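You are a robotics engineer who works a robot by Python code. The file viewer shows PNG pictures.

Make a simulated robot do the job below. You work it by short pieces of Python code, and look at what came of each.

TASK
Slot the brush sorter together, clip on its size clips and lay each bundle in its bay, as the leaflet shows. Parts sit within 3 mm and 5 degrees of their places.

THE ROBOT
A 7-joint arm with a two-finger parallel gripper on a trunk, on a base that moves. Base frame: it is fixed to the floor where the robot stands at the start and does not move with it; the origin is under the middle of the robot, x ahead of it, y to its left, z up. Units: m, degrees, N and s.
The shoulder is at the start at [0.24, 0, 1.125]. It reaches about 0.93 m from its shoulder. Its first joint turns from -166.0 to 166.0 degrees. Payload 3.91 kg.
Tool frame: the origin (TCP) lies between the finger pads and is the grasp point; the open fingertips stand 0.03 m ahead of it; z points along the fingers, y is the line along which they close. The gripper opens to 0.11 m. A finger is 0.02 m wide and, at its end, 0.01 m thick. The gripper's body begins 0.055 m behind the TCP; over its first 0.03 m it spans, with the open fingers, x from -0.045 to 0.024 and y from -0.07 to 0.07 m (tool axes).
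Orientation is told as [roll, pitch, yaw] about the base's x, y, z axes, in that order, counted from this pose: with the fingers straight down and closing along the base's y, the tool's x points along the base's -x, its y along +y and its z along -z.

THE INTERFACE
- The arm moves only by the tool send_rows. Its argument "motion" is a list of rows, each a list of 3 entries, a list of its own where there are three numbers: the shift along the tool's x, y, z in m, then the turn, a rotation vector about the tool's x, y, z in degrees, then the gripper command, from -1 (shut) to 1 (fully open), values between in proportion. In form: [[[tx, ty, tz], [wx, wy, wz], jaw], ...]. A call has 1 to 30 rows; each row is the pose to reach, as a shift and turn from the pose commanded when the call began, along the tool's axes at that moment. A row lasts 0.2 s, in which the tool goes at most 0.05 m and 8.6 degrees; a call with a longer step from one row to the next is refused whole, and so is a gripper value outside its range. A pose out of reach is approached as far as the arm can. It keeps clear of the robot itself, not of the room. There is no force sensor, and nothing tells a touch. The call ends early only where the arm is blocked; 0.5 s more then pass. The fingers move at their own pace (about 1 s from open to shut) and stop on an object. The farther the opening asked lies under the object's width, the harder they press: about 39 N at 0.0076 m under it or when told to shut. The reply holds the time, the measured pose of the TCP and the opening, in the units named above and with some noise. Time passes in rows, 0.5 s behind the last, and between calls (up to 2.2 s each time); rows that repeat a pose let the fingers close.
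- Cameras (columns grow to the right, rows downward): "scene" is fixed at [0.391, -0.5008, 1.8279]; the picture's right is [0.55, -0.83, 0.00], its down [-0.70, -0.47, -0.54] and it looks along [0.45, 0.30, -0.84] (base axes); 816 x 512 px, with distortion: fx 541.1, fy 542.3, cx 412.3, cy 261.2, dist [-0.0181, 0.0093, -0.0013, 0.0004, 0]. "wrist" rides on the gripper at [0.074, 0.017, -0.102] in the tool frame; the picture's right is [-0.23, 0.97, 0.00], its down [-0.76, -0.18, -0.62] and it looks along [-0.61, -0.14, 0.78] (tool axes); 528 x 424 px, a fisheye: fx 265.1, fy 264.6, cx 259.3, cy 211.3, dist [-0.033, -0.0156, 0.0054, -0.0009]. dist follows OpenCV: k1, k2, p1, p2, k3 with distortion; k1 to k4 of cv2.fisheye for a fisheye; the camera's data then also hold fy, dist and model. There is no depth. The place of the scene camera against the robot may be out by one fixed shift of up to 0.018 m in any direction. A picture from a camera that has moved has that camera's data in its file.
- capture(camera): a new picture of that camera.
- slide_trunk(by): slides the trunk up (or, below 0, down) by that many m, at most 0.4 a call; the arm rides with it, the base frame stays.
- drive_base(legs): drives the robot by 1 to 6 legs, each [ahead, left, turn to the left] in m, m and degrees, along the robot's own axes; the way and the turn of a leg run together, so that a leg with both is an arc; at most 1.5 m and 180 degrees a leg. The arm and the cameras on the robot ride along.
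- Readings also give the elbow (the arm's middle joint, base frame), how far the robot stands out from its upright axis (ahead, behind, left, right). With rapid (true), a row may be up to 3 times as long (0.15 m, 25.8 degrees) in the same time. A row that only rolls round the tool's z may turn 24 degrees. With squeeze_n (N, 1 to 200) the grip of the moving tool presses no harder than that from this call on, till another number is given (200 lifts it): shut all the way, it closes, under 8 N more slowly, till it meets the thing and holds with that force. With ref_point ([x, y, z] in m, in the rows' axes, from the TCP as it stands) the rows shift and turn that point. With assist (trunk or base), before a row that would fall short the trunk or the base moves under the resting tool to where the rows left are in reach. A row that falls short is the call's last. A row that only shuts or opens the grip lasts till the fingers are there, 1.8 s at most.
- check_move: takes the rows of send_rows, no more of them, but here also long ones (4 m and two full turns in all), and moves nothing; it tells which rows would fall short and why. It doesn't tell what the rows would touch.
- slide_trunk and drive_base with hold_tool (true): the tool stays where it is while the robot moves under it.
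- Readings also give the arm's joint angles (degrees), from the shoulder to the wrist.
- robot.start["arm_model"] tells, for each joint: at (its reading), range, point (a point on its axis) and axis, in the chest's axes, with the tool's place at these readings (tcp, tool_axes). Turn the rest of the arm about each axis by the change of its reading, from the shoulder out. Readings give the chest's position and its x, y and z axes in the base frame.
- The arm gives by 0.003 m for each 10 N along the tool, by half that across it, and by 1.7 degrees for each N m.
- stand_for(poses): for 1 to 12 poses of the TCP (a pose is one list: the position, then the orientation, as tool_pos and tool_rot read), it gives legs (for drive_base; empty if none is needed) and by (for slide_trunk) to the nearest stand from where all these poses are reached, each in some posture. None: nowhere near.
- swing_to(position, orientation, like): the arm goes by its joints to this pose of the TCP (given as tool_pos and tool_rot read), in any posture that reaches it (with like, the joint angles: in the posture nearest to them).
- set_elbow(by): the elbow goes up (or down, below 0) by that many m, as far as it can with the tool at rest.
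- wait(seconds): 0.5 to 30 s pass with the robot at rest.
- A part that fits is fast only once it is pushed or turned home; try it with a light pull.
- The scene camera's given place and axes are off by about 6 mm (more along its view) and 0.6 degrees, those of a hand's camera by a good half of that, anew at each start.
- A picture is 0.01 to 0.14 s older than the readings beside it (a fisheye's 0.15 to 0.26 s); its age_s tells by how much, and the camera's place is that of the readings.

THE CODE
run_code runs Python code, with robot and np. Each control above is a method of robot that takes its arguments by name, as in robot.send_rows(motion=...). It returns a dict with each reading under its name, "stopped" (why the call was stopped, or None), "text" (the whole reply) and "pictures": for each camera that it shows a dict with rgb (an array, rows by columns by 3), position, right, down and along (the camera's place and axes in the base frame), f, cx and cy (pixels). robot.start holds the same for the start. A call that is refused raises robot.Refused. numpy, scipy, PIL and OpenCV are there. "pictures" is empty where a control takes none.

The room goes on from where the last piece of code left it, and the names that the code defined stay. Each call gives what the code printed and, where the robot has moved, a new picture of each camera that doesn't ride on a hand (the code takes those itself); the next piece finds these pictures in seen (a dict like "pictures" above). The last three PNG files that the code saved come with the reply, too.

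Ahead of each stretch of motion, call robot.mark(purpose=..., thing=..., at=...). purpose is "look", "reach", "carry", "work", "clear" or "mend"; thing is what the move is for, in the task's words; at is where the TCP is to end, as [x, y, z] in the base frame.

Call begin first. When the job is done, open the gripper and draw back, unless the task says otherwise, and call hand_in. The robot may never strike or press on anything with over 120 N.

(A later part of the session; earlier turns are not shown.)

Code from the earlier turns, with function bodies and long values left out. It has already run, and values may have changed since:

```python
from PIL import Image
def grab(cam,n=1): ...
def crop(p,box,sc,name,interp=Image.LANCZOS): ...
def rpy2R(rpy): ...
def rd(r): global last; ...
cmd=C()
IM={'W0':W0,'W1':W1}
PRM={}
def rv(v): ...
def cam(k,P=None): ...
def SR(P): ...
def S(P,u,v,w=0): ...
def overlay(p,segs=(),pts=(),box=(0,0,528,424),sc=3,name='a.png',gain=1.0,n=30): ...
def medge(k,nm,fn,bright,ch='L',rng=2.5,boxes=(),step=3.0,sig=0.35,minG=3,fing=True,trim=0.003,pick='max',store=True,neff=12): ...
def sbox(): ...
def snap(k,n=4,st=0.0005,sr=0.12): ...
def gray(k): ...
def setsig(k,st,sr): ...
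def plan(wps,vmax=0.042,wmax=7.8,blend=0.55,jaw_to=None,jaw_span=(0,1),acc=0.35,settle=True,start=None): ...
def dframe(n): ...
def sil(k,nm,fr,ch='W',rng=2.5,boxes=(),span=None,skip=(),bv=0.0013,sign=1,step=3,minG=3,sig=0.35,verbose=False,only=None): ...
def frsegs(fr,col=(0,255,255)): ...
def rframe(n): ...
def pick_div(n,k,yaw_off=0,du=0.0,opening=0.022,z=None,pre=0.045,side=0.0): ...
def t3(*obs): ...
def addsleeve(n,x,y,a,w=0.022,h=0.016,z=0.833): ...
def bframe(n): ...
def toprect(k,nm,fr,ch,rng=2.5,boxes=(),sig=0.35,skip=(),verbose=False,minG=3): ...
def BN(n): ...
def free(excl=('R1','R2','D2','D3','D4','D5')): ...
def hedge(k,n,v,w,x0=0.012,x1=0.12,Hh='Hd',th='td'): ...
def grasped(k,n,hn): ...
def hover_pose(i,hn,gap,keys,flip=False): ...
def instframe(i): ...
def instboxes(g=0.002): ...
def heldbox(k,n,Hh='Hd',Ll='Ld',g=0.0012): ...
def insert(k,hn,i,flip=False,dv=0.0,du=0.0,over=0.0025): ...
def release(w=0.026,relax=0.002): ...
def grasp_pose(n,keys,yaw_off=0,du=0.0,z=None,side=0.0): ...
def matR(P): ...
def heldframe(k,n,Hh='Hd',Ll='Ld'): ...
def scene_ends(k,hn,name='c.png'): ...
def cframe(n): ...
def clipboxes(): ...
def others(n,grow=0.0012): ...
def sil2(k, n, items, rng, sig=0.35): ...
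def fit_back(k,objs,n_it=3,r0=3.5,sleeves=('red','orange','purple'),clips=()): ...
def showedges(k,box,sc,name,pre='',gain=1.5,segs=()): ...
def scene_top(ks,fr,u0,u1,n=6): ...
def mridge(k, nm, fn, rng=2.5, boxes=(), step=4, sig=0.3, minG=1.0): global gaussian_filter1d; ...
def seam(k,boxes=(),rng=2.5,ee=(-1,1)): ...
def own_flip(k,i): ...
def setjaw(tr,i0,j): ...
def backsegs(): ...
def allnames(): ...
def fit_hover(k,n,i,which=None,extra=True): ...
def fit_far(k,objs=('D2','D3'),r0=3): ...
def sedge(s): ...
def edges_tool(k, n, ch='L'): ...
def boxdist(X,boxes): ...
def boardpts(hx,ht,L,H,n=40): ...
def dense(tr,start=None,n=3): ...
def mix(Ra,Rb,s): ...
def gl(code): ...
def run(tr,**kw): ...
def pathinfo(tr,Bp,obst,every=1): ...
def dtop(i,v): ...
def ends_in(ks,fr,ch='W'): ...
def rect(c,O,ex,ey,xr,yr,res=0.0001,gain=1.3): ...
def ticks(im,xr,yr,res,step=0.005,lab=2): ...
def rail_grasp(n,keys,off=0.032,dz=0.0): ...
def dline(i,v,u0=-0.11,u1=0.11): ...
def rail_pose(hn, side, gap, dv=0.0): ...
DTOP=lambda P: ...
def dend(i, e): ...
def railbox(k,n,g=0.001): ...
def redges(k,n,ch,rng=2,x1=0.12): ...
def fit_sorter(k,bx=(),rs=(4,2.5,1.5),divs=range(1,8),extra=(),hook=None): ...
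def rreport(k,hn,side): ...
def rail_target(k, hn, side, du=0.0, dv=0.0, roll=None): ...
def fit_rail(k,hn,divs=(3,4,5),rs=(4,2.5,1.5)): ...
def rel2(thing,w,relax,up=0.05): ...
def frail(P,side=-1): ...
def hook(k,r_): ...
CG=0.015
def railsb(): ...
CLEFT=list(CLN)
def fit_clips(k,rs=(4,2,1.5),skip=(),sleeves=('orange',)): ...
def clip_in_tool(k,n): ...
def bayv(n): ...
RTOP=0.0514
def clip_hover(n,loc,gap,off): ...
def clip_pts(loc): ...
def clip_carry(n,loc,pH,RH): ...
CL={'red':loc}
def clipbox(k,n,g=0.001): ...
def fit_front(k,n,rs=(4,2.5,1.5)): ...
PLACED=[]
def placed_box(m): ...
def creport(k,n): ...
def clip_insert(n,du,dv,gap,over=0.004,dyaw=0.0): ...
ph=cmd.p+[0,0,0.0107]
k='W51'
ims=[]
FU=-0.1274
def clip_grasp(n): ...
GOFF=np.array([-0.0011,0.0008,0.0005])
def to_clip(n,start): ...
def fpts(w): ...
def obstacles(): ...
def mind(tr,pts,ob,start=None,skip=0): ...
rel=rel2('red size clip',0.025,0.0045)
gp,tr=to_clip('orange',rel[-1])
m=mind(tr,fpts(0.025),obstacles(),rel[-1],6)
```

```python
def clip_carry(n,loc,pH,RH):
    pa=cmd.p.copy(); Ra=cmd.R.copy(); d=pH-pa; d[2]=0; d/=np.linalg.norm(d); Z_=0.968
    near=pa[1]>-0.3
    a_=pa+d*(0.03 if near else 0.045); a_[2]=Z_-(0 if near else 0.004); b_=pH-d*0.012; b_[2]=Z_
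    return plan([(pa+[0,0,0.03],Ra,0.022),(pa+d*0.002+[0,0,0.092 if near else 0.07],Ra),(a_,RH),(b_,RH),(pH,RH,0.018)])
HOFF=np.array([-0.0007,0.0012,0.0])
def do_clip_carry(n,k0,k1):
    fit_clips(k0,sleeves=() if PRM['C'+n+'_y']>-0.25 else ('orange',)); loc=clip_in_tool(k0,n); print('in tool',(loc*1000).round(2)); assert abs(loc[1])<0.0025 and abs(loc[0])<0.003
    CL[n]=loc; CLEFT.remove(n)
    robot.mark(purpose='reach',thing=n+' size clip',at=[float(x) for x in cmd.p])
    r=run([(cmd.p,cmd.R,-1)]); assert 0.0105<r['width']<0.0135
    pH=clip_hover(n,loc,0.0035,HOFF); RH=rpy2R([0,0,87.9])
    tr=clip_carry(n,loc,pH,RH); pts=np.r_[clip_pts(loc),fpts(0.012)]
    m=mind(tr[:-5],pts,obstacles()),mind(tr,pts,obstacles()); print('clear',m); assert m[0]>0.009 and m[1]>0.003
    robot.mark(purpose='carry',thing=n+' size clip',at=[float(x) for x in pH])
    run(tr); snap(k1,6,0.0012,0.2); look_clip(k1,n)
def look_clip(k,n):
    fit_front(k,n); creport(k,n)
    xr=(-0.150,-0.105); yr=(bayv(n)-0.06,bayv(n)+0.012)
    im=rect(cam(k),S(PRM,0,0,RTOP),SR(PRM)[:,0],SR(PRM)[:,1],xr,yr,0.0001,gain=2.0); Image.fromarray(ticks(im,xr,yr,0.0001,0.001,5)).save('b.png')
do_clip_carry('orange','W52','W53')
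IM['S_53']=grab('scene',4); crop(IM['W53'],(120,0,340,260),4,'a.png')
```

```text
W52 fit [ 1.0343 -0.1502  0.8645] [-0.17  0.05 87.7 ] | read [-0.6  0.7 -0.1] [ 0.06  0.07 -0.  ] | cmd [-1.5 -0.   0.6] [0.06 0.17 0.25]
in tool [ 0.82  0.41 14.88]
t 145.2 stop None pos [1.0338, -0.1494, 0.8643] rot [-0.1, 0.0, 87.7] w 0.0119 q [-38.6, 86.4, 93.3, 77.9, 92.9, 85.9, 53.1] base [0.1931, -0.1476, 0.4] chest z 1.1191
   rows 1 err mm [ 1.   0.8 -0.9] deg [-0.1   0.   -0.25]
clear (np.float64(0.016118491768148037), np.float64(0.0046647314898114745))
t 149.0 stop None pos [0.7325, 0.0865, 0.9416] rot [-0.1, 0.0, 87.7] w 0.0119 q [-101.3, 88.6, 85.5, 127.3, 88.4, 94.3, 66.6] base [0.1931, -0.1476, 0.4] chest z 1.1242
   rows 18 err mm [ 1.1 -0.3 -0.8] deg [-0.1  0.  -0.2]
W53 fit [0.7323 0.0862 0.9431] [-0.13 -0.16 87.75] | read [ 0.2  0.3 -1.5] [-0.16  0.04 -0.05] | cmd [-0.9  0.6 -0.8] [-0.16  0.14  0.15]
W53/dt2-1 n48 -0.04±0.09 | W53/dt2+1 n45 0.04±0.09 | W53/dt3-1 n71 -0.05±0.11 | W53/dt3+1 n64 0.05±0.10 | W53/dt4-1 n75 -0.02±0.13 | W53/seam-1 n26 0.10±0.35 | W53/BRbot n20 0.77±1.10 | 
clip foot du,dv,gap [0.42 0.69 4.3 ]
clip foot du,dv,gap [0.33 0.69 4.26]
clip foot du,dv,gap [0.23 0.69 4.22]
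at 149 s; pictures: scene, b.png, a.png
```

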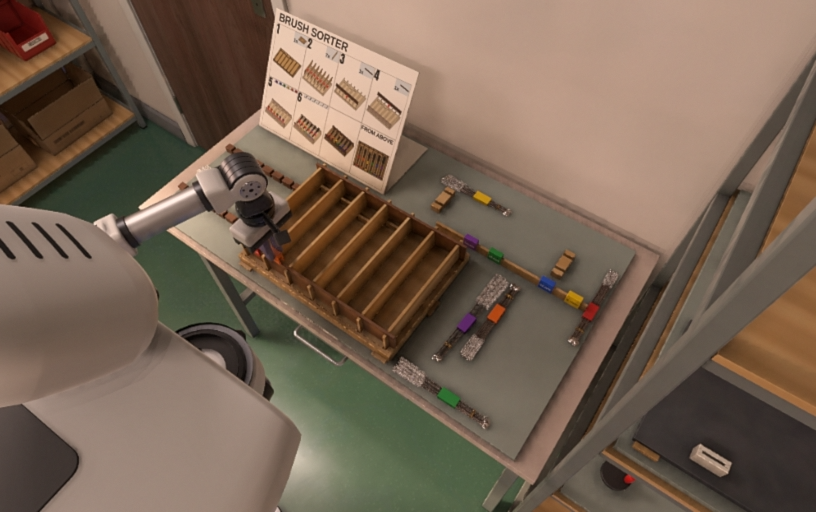

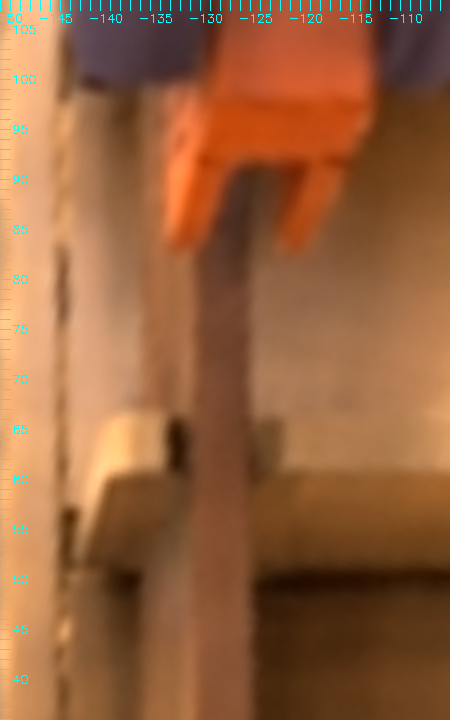

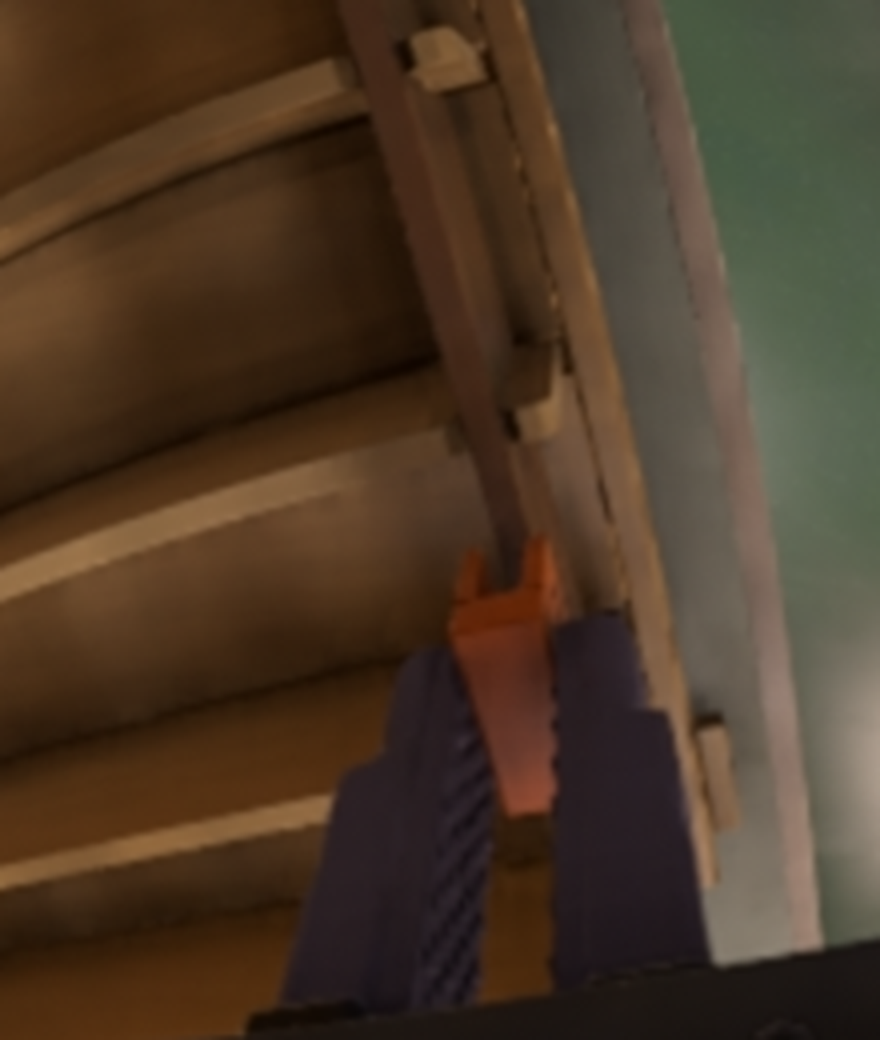

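```python
def clip_insert(n,du,dv,gap,over=0.006,dyaw=0.0):
    p=cmd.p+SR(PRM)@[du,dv,0]-[0,0,gap]; R=rv([0,0,np.radians(dyaw)])@cmd.R
    z0=last['tool_pos'][2]-gap
    robot.mark(purpose='work',thing=n+' size clip',at=[float(x) for x in p-[0,0,0.021]])
    r=run([(p-[0,0,d],R,-1) for d in(-0.001,0.004,0.012,0.020,0.021+over)])
    dep=z0-r['tool_pos'][2]; print('depth mm',round(dep*1000,1),'clip top',round(r['tool_pos'][2]-CL[n][2],4)); return dep
def to_clip(n,start):
    gp,gR=clip_grasp(n); pa=start[0]; d=gp-pa; d[2]=0; d/=np.linalg.norm(d); Z_=0.955
    a_=pa+d*0.025; a_[2]=Z_+0.003; b_=gp-d*0.02; b_[2]=Z_
    near=gp[1]>-0.3
    if not near: b_=gp-d*0.06; b_[2]=Z_-0.012
    wp=[(pa+[0,0,0.034],start[1],0.03),(a_,gR),(b_,gR),(gp+[0,0,0.065 if near else 0.05],gR),(gp,gR,0.022)]
    return gp,plan(wp,start=start)
def next_clip(n_old,n,k):
    PLACED.append(n_old)
    rel=rel2(n_old+' size clip',0.026,0.0055)
    gp,tr=to_clip(n,rel[-1]); ob=obstacles()+[cframe(m)(PRM) for m in CLEFT]
    m=mind(tr,fpts(0.026),ob,rel[-1]); print('clear',m); assert m>0.003
    run(rel)
    robot.mark(purpose='reach',thing=n+' size clip',at=[float(x) for x in gp])
    run(tr); snap(k,4,0.0012,0.2)
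    overlay(cam(k),backsegs(),sc=2,name='a.png',gain=1.3)
dep=clip_insert('orange',-0.0008,-0.0007,0.0042,dyaw=0.2)
assert dep>0.018
GOFF=np.array([-0.0015,0.0006,0.0005])
next_clip('orange','yellow','W54')
IM['S_54']=grab('scene',6)
overlay(cam('S_54'),sum([frsegs(lambda P,m=m:(S(P,FU,bayv(m),RTOP+0.0095-0.015),SR(P),np.array([0.0065,0.016,0.015]))) for m in PLACED],[]),box=(230,220,320,300),sc=12,name='b.png',gain=1.3)
```

```text
t 150.3 stop None pos [0.7308, 0.0854, 0.9179] rot [-0.2, 0.0, 88.2] w 0.0119 q [-101.6, 87.0, 89.1, 127.6, 92.0, 92.3, 66.2] base [0.193, -0.1476, 0.4] chest z 1.1238
   rows 5 err mm [ 0.2 -0.8  6.7] deg [-0.2  0.   0.1]
depth mm 19.5 clip top 0.903
clear 0.004131924598794268
t 151.2 stop None pos [0.7307, 0.0856, 0.9179] rot [-0.1, 0.1, 88.2] w 0.0261 q [-101.7, 87.1, 89.0, 127.8, 91.7, 92.3, 66.2] base [0.1931, -0.1476, 0.4] chest z 1.1242
   rows 2 err mm [ 0.1 -0.6  1.2] deg [-0.1  0.1  0.1]
t 155.9 stop None pos [1.0221, -0.4701, 0.8647] rot [0.0, -0.1, 87.8] w 0.0261 q [2.4, 86.1, 93.0, 53.2, 91.4, 85.4, 36.9] base [0.1931, -0.1476, 0.4] chest z 1.1278
   rows 23 err mm [ 0.5  0.4 -0.5] deg [ 0.   -0.1  -0.15]
at 156 s; pictures: scene, a.png, b.png
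```

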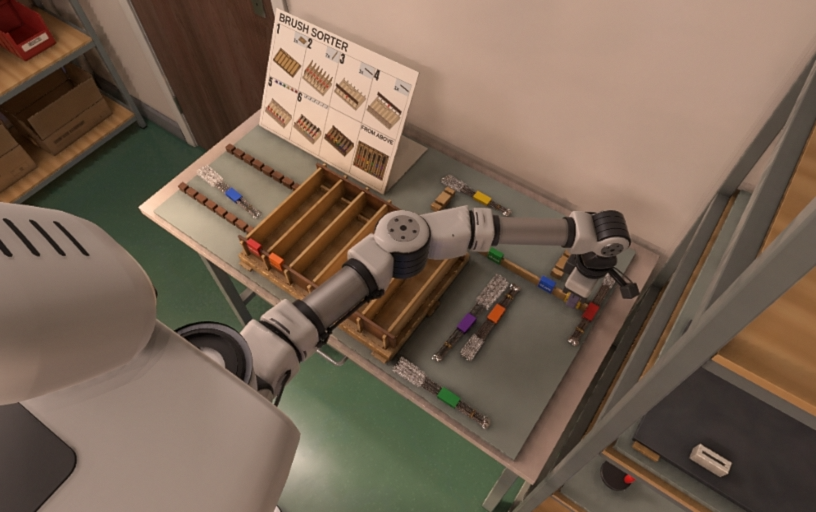

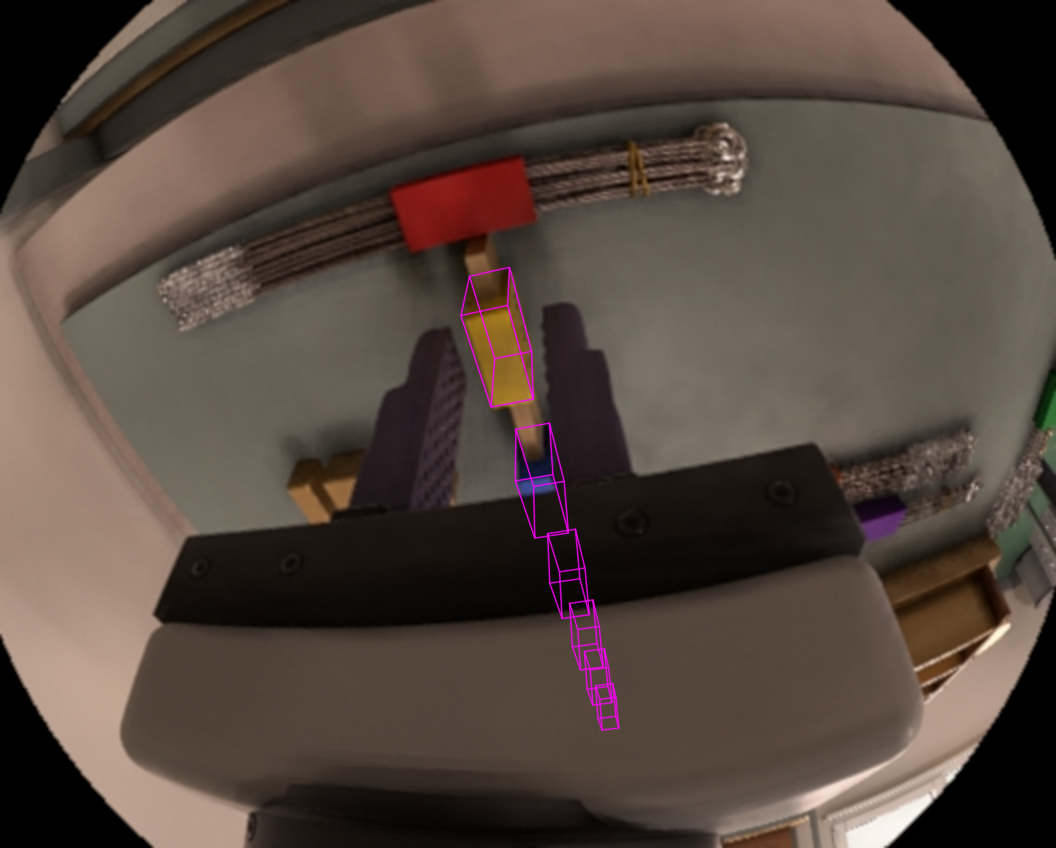

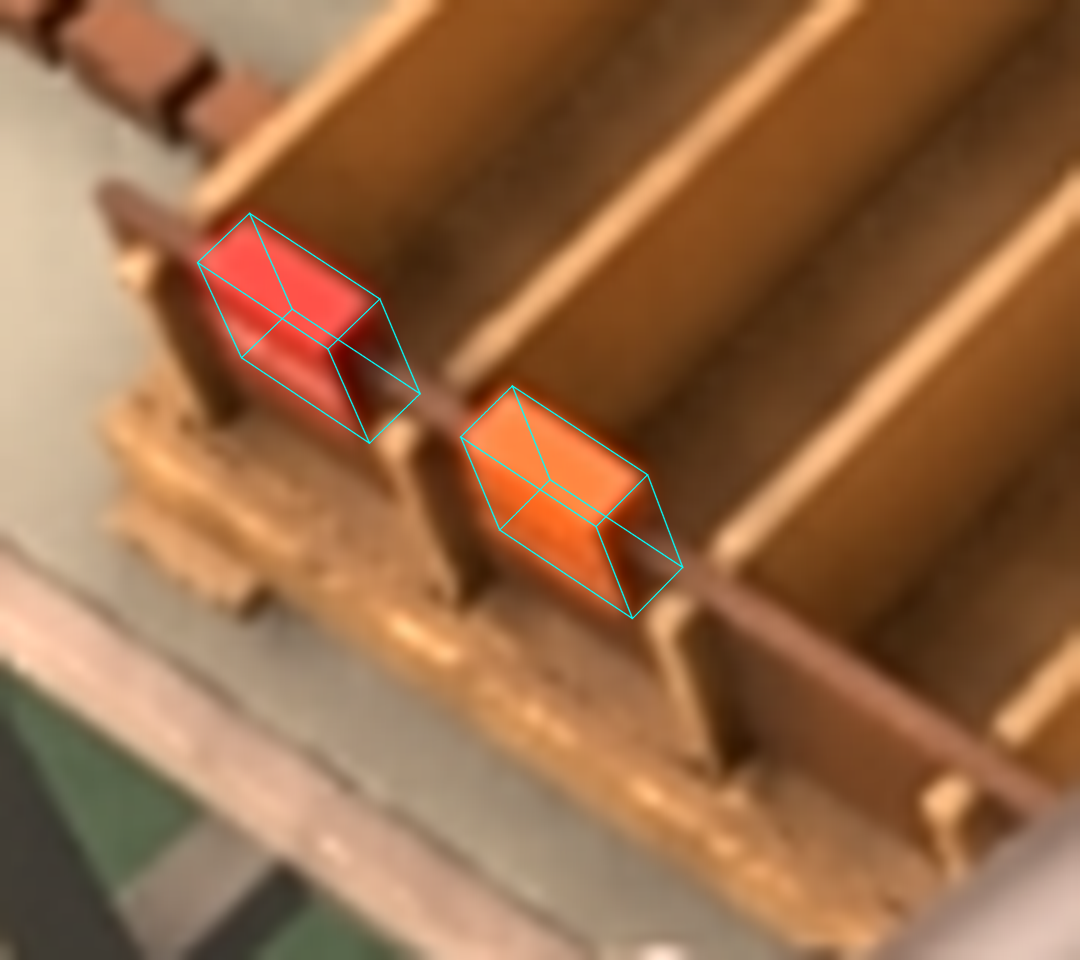

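```python
def do_clip_carry(n,k0,k1,sleeves=()):
    fit_clips(k0,sleeves=sleeves); loc=clip_in_tool(k0,n); print('in tool',(loc*1000).round(2)); assert abs(loc[1])<0.0025 and abs(loc[0])<0.003
    CL[n]=loc; CLEFT.remove(n)
    robot.mark(purpose='reach',thing=n+' size clip',at=[float(x) for x in cmd.p])
    r=run([(cmd.p,cmd.R,-1)]); assert 0.0105<r['width']<0.0135
    pH=clip_hover(n,loc,0.003,HOFF); RH=rpy2R([0,0,88.0])
    tr=clip_carry(n,loc,pH,RH); pts=np.r_[clip_pts(loc),fpts(0.012)]
    m=mind(tr[:-5],pts,obstacles()),mind(tr,pts,obstacles()); print('clear',m); assert m[0]>0.009 and m[1]>0.0025
    robot.mark(purpose='carry',thing=n+' size clip',at=[float(x) for x in pH])
    run(tr); snap(k1,6,0.0012,0.2); look_clip(k1,n)
HOFF=np.array([-0.0010,0.0008,0.0])
do_clip_carry('yellow','W54','W55',sleeves=('red',))
```

```text
W54 fit [ 1.0224 -0.4717  0.8657] [ 0.06 -0.1  87.66] | read [-0.3  1.6 -1. ] [-0.   -0.06  0.14] | cmd [-0.8  1.2 -0.5] [-0.1  -0.05  0.29]
in tool [-0.59 -0.68 16.04]
t 156.7 stop None pos [1.0225, -0.4699, 0.8646] rot [-0.1, -0.1, 87.9] w 0.0121 q [2.3, 86.1, 93.0, 53.2, 91.5, 85.3, 36.8] base [0.1931, -0.1476, 0.4] chest z 1.1278
   rows 1 err mm [ 0.9  0.6 -0.6] deg [-0.1  -0.1  -0.05]
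clear (np.float64(0.02554821022143027), np.float64(0.004538148094103972))
t 161.2 stop None pos [0.7294, 0.0212, 0.9432] rot [0.0, -0.1, 87.8] w 0.0117 q [-96.3, 88.4, 84.2, 134.4, 87.3, 95.3, 54.5] base [0.1931, -0.1476, 0.4] chest z 1.1195
   rows 22 err mm [0.5 0.1 0.2] deg [ 0.  -0.1 -0.2]
W55 fit [0.7298 0.0203 0.9442] [ 0.07 -0.17 87.81] | read [-0.4  0.9 -1. ] [-0.08 -0.07 -0.01] | cmd [-0.9  0.9 -1.2] [-0.17 -0.07  0.19]
W55/dt3-1 n48 0.06±0.07 | W55/dt3+1 n45 0.01±0.10 | W55/dt4-1 n70 -0.09±0.11 | W55/dt4+1 n66 0.03±0.12 | W55/dt5-1 n75 -0.05±0.08 | W55/seam-1 n26 0.04±0.35 | W55/BRbot n21 0.61±0.97 | 
clip foot du,dv,gap [-0.07  0.03  4.24]
clip foot du,dv,gap [-0.14  0.03  4.2 ]
clip foot du,dv,gap [-0.22  0.03  4.16]
at 161 s; pictures: scene, b.png
```

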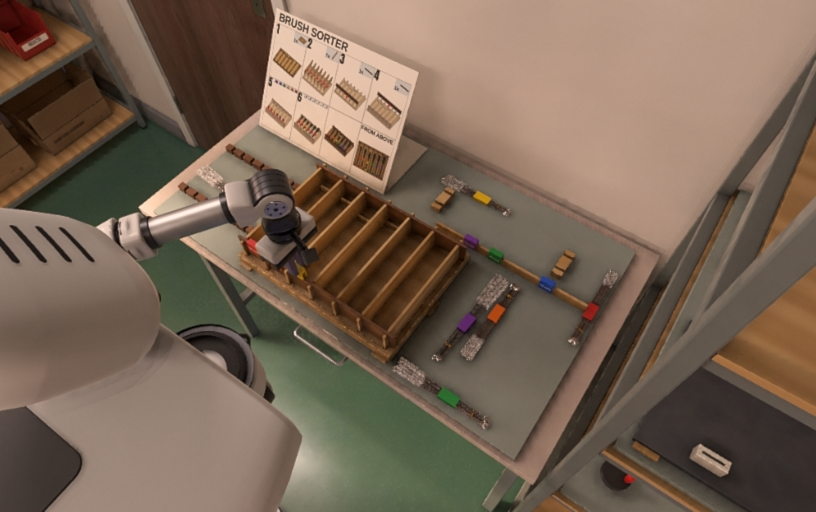

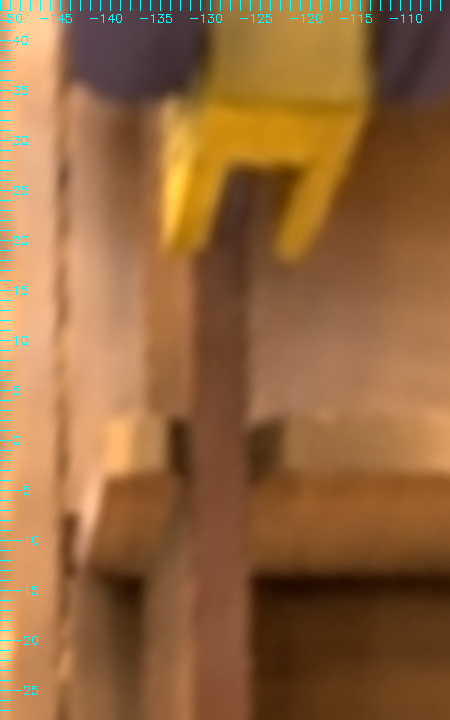

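```python
dep=clip_insert('yellow',-0.00065,0.0,0.0042,dyaw=0.1)
assert dep>0.018
GOFF=np.array([-0.0013,0.0008,0.0002])
next_clip('yellow','green','W56')
```

```text
t 162.5 stop None pos [0.729, 0.0215, 0.9171] rot [-0.3, -0.2, 88.2] w 0.0117 q [-96.6, 86.7, 88.3, 134.6, 91.4, 93.3, 54.2] base [0.1931, -0.1476, 0.4] chest z 1.1201
   rows 5 err mm [0.7 0.3 5.3] deg [-0.3 -0.2  0.1]
depth mm 21.9 clip top 0.9011
clear 0.004050167914223388
t 163.1 stop None pos [0.7294, 0.0217, 0.9169] rot [0.1, 0.2, 88.2] w 0.0258 q [-96.5, 86.8, 88.2, 134.4, 90.7, 93.5, 54.4] base [0.1931, -0.1476, 0.4] chest z 1.1199
   rows 2 err mm [ 1.1  0.5 -0.4] deg [0.1 0.2 0.1]
t 167.0 stop None pos [1.0293, -0.2794, 0.8653] rot [0.2, -0.1, 87.9] w 0.0258 q [-24.9, 85.8, 92.5, 74.9, 93.4, 86.7, 42.5] base [0.1931, -0.1476, 0.4] chest z 1.1209
   rows 19 err mm [ 0.9 -1.3  0.4] deg [ 0.2  -0.1  -0.05]
at 167 s; pictures: scene, a.png
```

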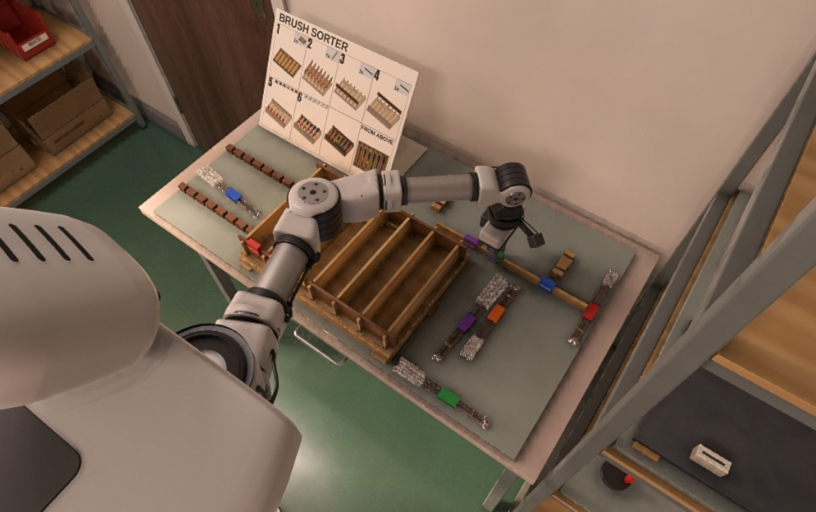

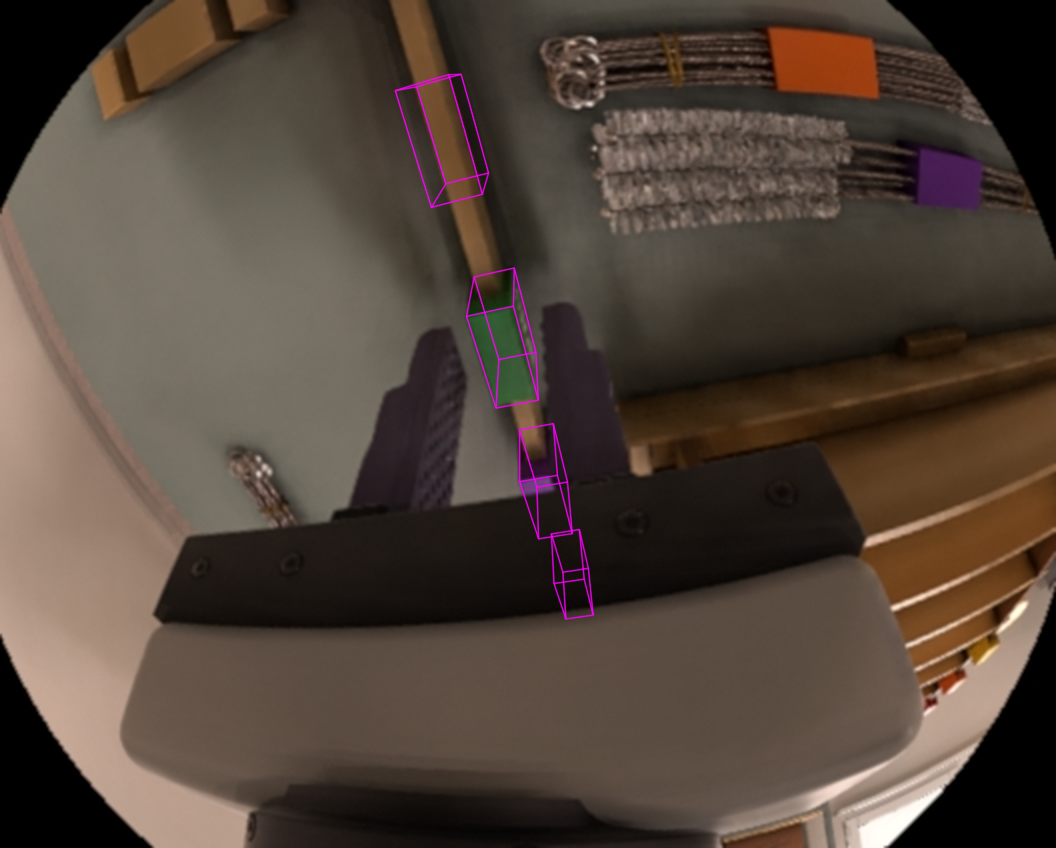

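```python
HOFF=np.array([-0.0015,0.0008,-0.0003])
do_clip_carry('green','W56','W57',sleeves=('orange',))
```

```text
W56 fit [ 1.0298 -0.2787  0.8655] [ 0.15 -0.02 87.84] | read [-0.5 -0.7 -0.2] [0.08 0.05 0.06] | cmd [-1.4  0.6 -0.6] [-0.02 -0.15  0.11]
in tool [ 0.22  0.04 15.83]
t 168.0 stop None pos [1.0291, -0.2792, 0.8652] rot [0.2, -0.1, 87.9] w 0.012 q [-25.0, 85.8, 92.5, 74.9, 93.4, 86.7, 42.4] base [0.1931, -0.1476, 0.4] chest z 1.1209
   rows 1 err mm [ 0.7 -1.1  0.3] deg [ 0.2  -0.1  -0.05]
clear (np.float64(0.02649266458945501), np.float64(0.004174857149507546))
t 171.7 stop None pos [0.7264, -0.044, 0.9426] rot [0.2, -0.1, 87.9] w 0.012 q [-88.8, 89.8, 82.3, 139.2, 84.2, 95.3, 41.9] base [0.1931, -0.1476, 0.4] chest z 1.1069
   rows 18 err mm [ 0.1 -2.   0.1] deg [ 0.2 -0.1 -0.1]
W57 fit [ 0.7275 -0.0434  0.944 ] [ 0.27 -0.22 87.88] | read [-1.1 -0.6 -1.4] [-0.12 -0.06  0.02] | cmd [-1.2  1.4 -1.6] [-0.23 -0.26  0.11]
W57/dt4-1 n48 0.06±0.08 | W57/dt4+1 n45 0.05±0.09 | W57/dt5-1 n71 -0.02±0.07 | W57/dt5+1 n65 0.04±0.12 | W57/dt6-1 n75 -0.11±0.07 | W57/seam-1 n27 0.06±0.31 | W57/BRbot n19 0.49±0.52 | 
clip foot du,dv,gap [-0.42 -0.46  4.31]
clip foot du,dv,gap [-0.48 -0.46  4.25]
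clip foot du,dv,gap [-0.53 -0.46  4.2 ]
at 172 s; pictures: scene, b.png
```

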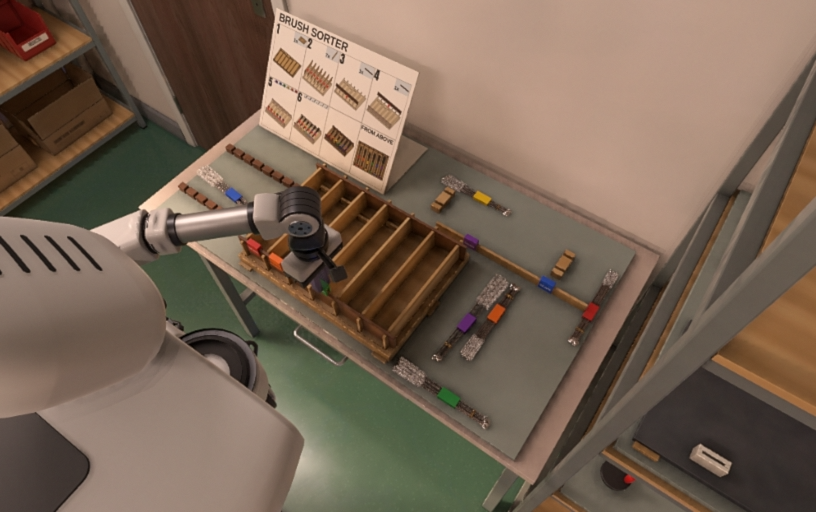

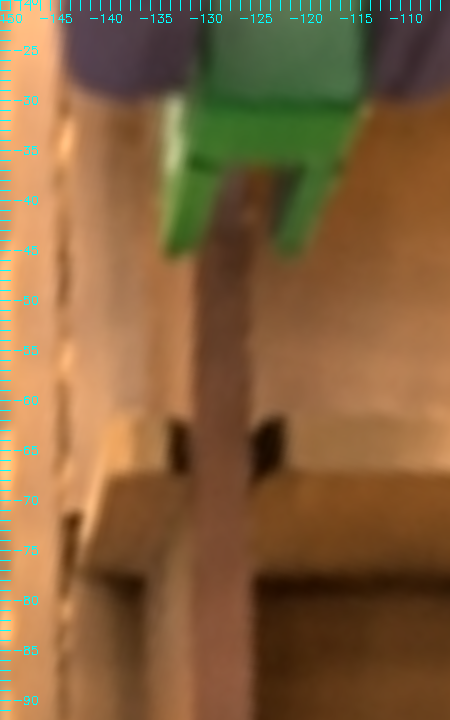

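```python
dep=clip_insert('green',-0.0001,0.0005,0.004,dyaw=0.1)
assert dep>0.018
next_clip('green','blue','W58')
```

```text
t 173.0 stop None pos [0.7257, -0.0411, 0.9164] rot [-0.2, -0.1, 87.9] w 0.012 q [-89.1, 88.2, 86.9, 139.6, 89.0, 93.4, 42.1] base [0.193, -0.1476, 0.4] chest z 1.1086
   rows 5 err mm [-0.5  0.4  4.9] deg [-0.2 -0.1 -0.2]
depth mm 22.2 clip top 0.9006
clear 0.0040876331730860666
t 173.9 stop None pos [0.7258, -0.0409, 0.9165] rot [-0.1, -0.3, 88.2] w 0.0262 q [-89.3, 88.3, 86.7, 139.7, 88.8, 93.4, 41.6] base [0.1931, -0.1476, 0.4] chest z 1.1088
   rows 2 err mm [-0.4  0.6 -0.5] deg [-0.1 -0.3  0.1]
t 177.8 stop None pos [1.0223, -0.4067, 0.8658] rot [-0.2, 0.0, 87.8] w 0.0262 q [-8.3, 85.7, 91.3, 64.0, 93.3, 86.8, 36.6] base [0.1931, -0.1476, 0.4] chest z 1.1203
   rows 19 err mm [-1.8 -0.6  0.9] deg [-0.2   0.   -0.15]
at 178 s; pictures: scene, a.png
```

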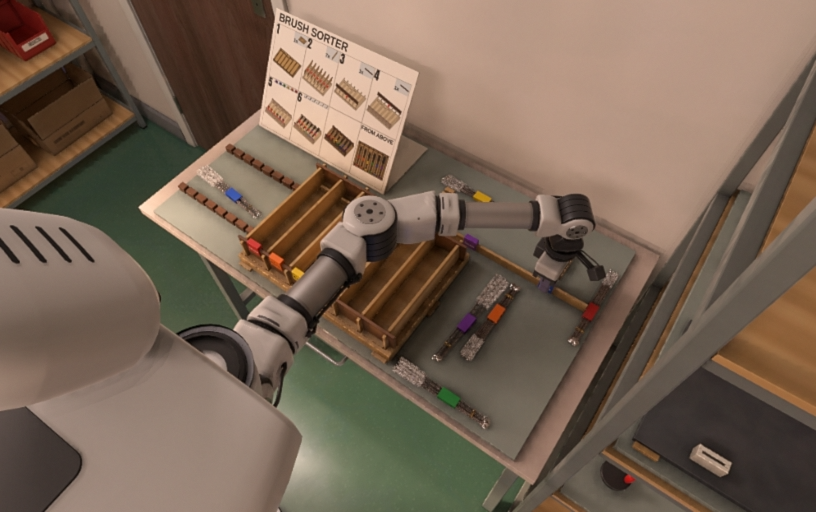

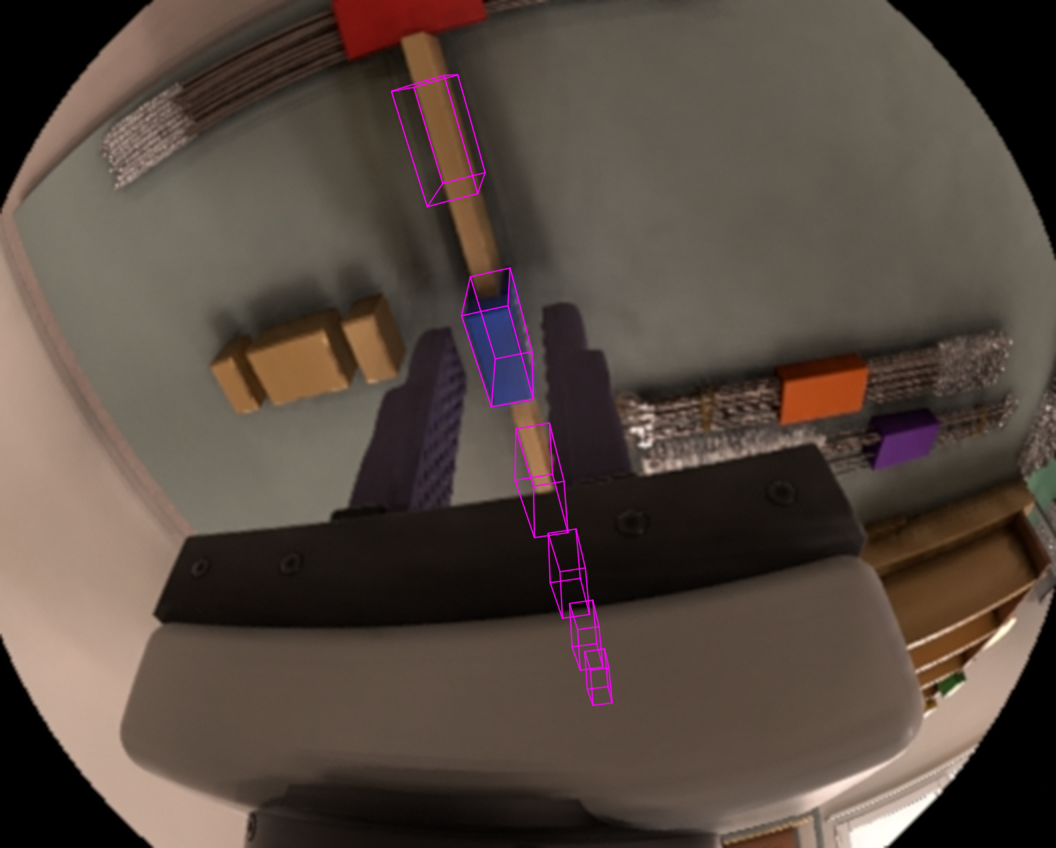

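```python
HOFF=np.array([-0.0014,0.0008,-0.0003])
do_clip_carry('blue','W58','W59',sleeves=('orange','red'))
```

```text
W58 fit [ 1.0249 -0.407   0.8656] [-0.24  0.02 87.76] | read [-2.6  0.3  0.2] [0.02 0.04 0.04] | cmd [-0.8  0.9 -0.8] [0.03 0.24 0.19]
in tool [-0.13 -0.44 15.95]
t 178.6 stop None pos [1.0227, -0.4065, 0.8657] rot [-0.2, 0.1, 87.8] w 0.0122 q [-8.3, 85.7, 91.3, 64.0, 93.4, 86.8, 36.7] base [0.1931, -0.1476, 0.4] chest z 1.1203
   rows 1 err mm [-1.4 -0.4  0.8] deg [-0.2   0.1  -0.15]
clear (np.float64(0.02601435990872295), np.float64(0.004252386593601745))
t 182.3 stop None pos [0.7239, -0.1079, 0.9434] rot [-0.2, 0.0, 87.8] w 0.0122 q [-79.0, 86.6, 84.4, 142.8, 87.7, 96.0, 28.7] base [0.1931, -0.1476, 0.4] chest z 1.1259
   rows 18 err mm [-0.3 -1.7  0.8] deg [-0.2  0.  -0.2]
W59 fit [ 0.7248 -0.1072  0.9439] [ 0.07 -0.11 87.92] | read [-0.9 -0.7 -0.5] [-0.12 -0.27 -0.12] | cmd [-0.6  1.  -1.4] [-0.11 -0.07  0.08]
W59/dt5-1 n47 0.13±0.08 | W59/dt5+1 n45 0.07±0.09 | W59/dt6-1 n70 -0.06±0.08 | W59/dt6+1 n66 0.02±0.13 | W59/dt7-1 n75 -0.13±0.07 | W59/seam-1 n26 0.03±0.28 | W59/BRbot n16 0.74±0.20 | 
clip foot du,dv,gap [-0.76 -0.2   4.09]
clip foot du,dv,gap [-0.8  -0.2   4.06]
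clip foot du,dv,gap [-0.84 -0.2   4.04]
at 182 s; pictures: scene, b.png
```

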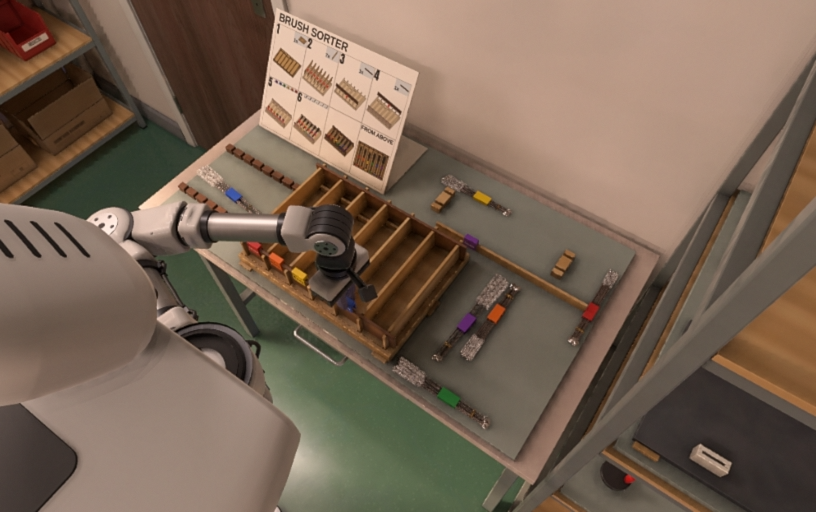

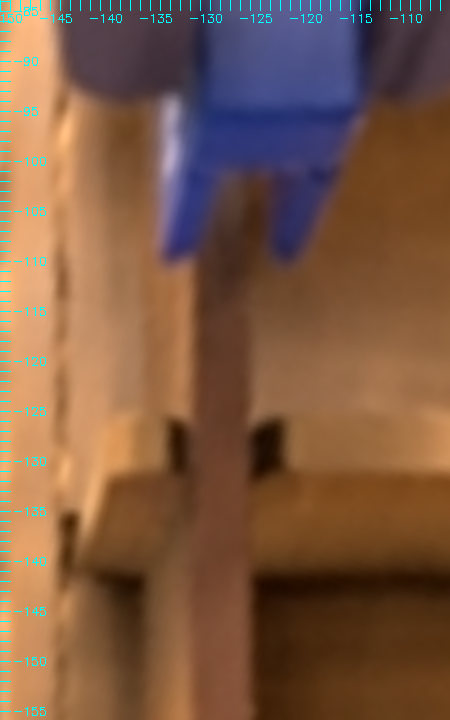

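```python
dep=clip_insert('blue',0.0,-0.0002,0.004,dyaw=0.1)
assert dep>0.018
next_clip('blue','purple','W60')
```

```text
t 183.7 stop None pos [0.7237, -0.1068, 0.9169] rot [-0.3, 0.0, 87.9] w 0.0122 q [-79.4, 85.1, 89.3, 142.8, 92.6, 94.2, 29.2] base [0.193, -0.1476, 0.4] chest z 1.1266
   rows 5 err mm [-0.5 -0.4  5.3] deg [-0.3  0.  -0.2]
depth mm 22.5 clip top 0.9009
clear 0.004085098148232567
t 184.6 stop None pos [0.7236, -0.1068, 0.9168] rot [-0.3, 0.0, 87.9] w 0.0261 q [-79.4, 85.2, 89.2, 142.9, 92.5, 94.2, 29.1] base [0.1931, -0.1476, 0.4] chest z 1.1252
   rows 2 err mm [-0.6 -0.4 -0.3] deg [-0.3  0.  -0.2]
t 187.9 stop None pos [1.0305, -0.2155, 0.8658] rot [-0.1, 0.0, 87.9] w 0.0261 q [-32.4, 85.5, 91.8, 77.7, 94.1, 87.2, 47.0] base [0.1931, -0.1476, 0.4] chest z 1.1205
   rows 16 err mm [-0.2 -1.5  0.9] deg [-0.1   0.   -0.05]
at 188 s; pictures: scene, a.png
```

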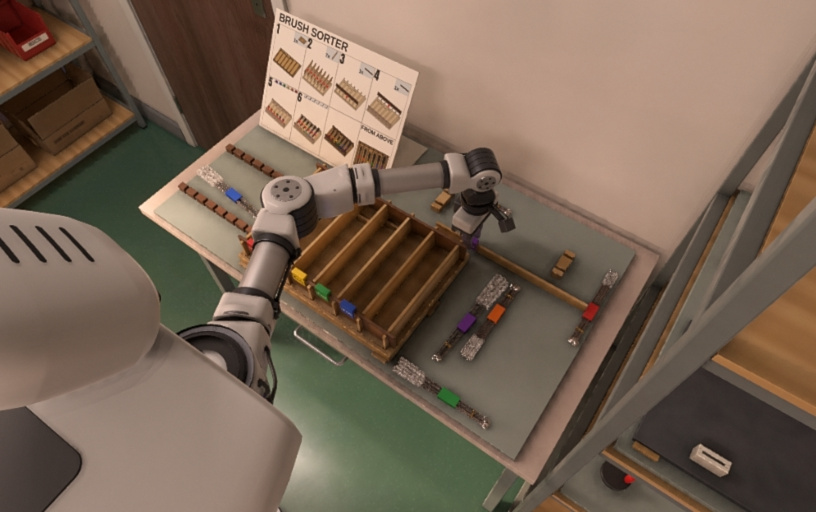

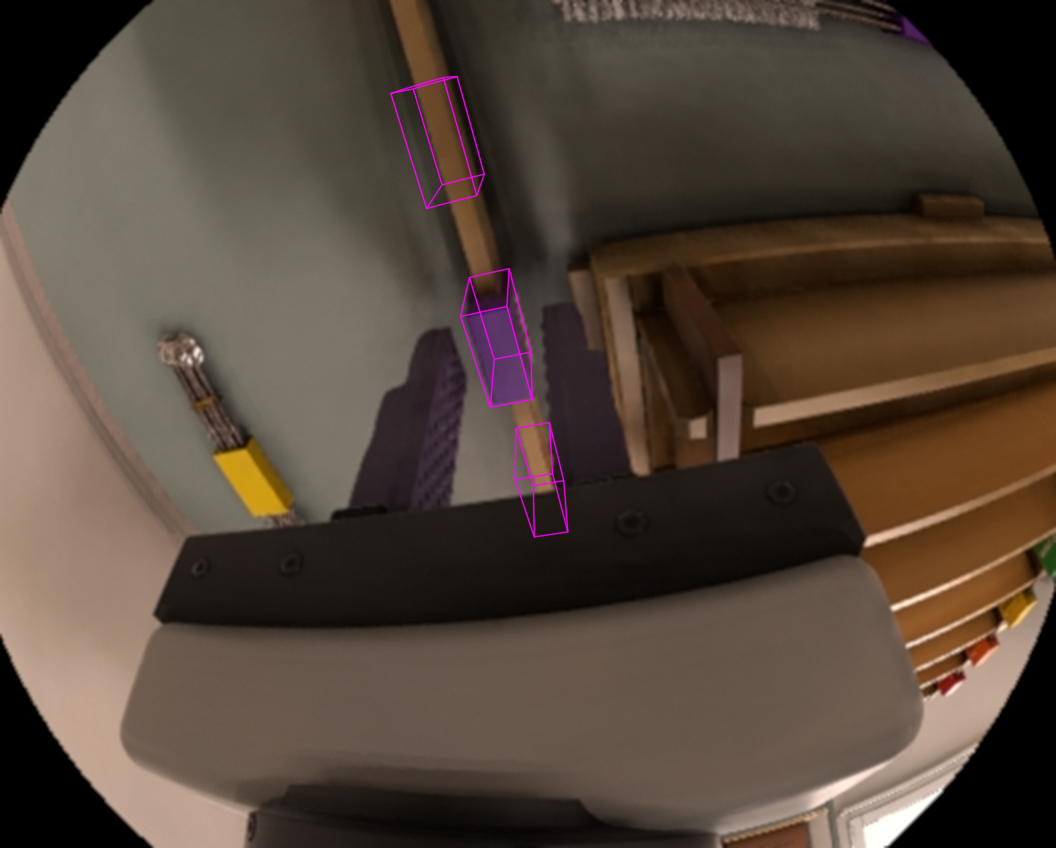

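```python
HOFF=np.array([-0.0011,0.0008,-0.0005])
do_clip_carry('purple','W60','W61',sleeves=())
crop(IM['W61'],(0,0,528,424),2.5,'a.png')
```

```text
W60 fit [ 1.0314 -0.2161  0.8681] [-0.18 -0.01 87.85] | read [-0.9  0.6 -2.3] [-0.    0.08  0.05] | cmd [-0.7  2.  -3.2] [-0.    0.18  0.1 ]
in tool [-1.24 -0.49 18.4 ]
t 188.7 stop None pos [1.0305, -0.2154, 0.8659] rot [-0.1, 0.0, 87.9] w 0.0117 q [-32.4, 85.5, 91.8, 77.7, 94.1, 87.2, 47.0] base [0.1931, -0.1476, 0.4] chest z 1.1205
   rows 1 err mm [-0.2 -1.4  1. ] deg [-0.1   0.   -0.05]
clear (np.float64(0.016160686674738144), np.float64(0.00430852917821958))
t 192.2 stop None pos [0.7223, -0.1714, 0.9457] rot [-0.1, 0.0, 87.9] w 0.0116 q [-67.0, 89.2, 84.7, 143.4, 86.3, 93.7, 16.0] base [0.1931, -0.1476, 0.4] chest z 1.1259
   rows 16 err mm [-0.1 -0.2  0.9] deg [-0.1  0.  -0.1]
W61 fit [ 0.7229 -0.1712  0.9459] [ 0.04 -0.08 88.03] | read [-0.6 -0.2 -0.2] [-0.08 -0.14 -0.13] | cmd [-0.6 -0.1 -1.1] [-0.08 -0.04 -0.03]
W61/dt5-1 n2 0.25±0.02 | W61/dt6-1 n47 0.07±0.09 | W61/dt6+1 n46 0.05±0.10 | W61/dt7-1 n70 -0.11±0.15 | W61/dt7+1 n67 0.01±0.11 | W61/seam-1 n12 -0.00±0.19 | W61/BRbot n9 0.63±0.75 | 
clip foot du,dv,gap [-0.53  0.87  3.62]
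clip foot du,dv,gap [-0.55  0.87  3.6 ]
clip foot du,dv,gap [-0.56  0.87  3.59]
at 192 s; pictures: scene, b.png, a.png
```

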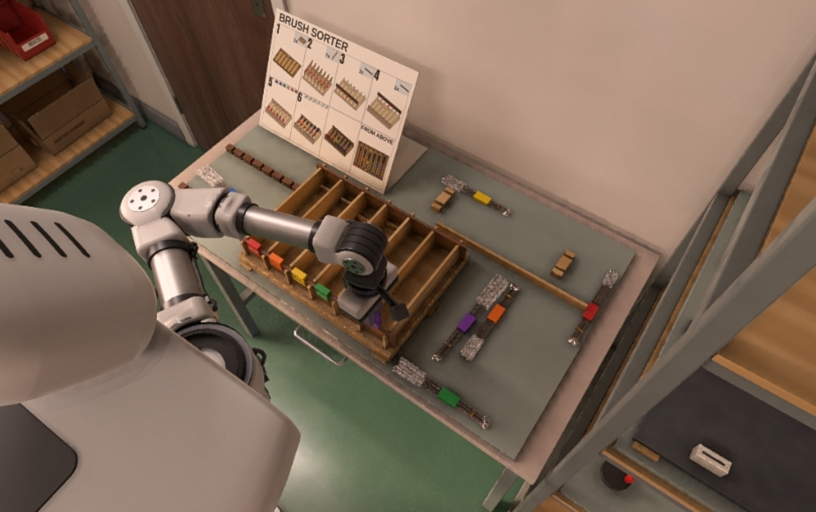

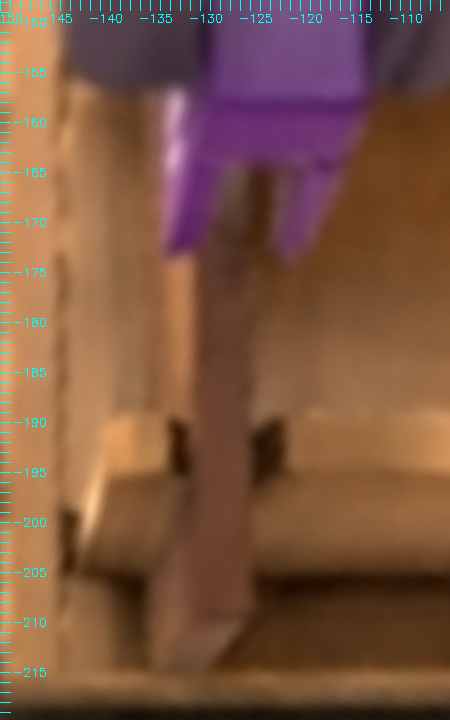

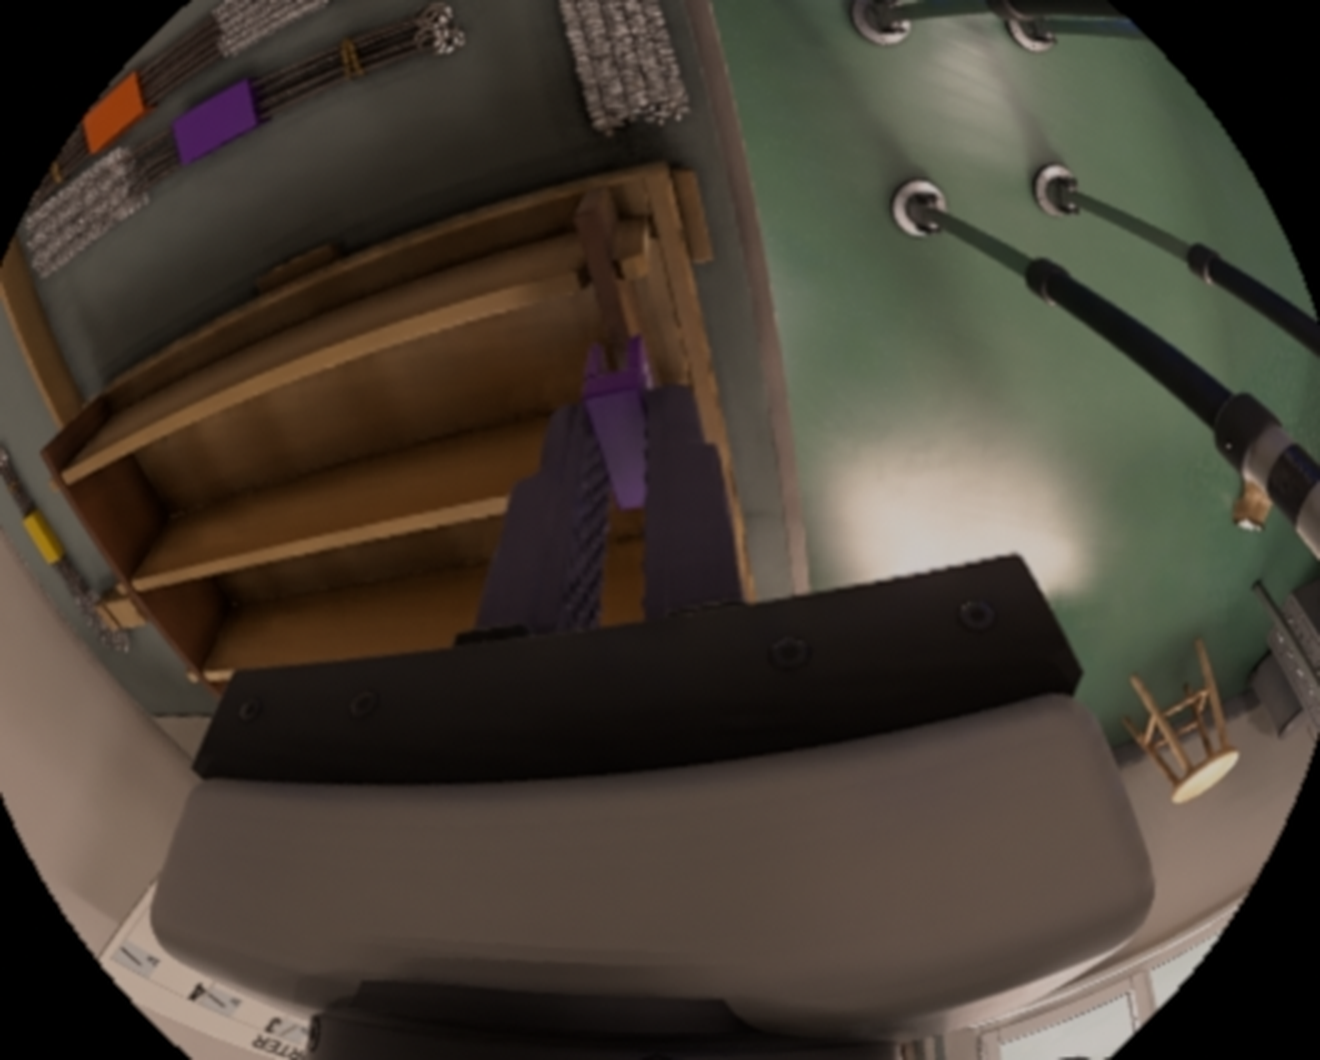

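```python
CL['purple']=np.array([0.0001,0,0.016])
dep=clip_insert('purple',-0.0001,0.0001,0.0058,dyaw=0.0)
IM['S_62']=grab('scene',8)
```

```text
t 193.5 stop None pos [0.7233, -0.1721, 0.9171] rot [-0.4, 0.0, 87.9] w 0.0116 q [-67.1, 87.7, 90.2, 143.6, 91.9, 91.7, 16.0] base [0.1931, -0.1476, 0.4] chest z 1.1276
   rows 5 err mm [ 1.  -1.   5.1] deg [-0.4  0.  -0.1]
depth mm 22.8 clip top 0.9011
at 194 s; pictures: scene
```

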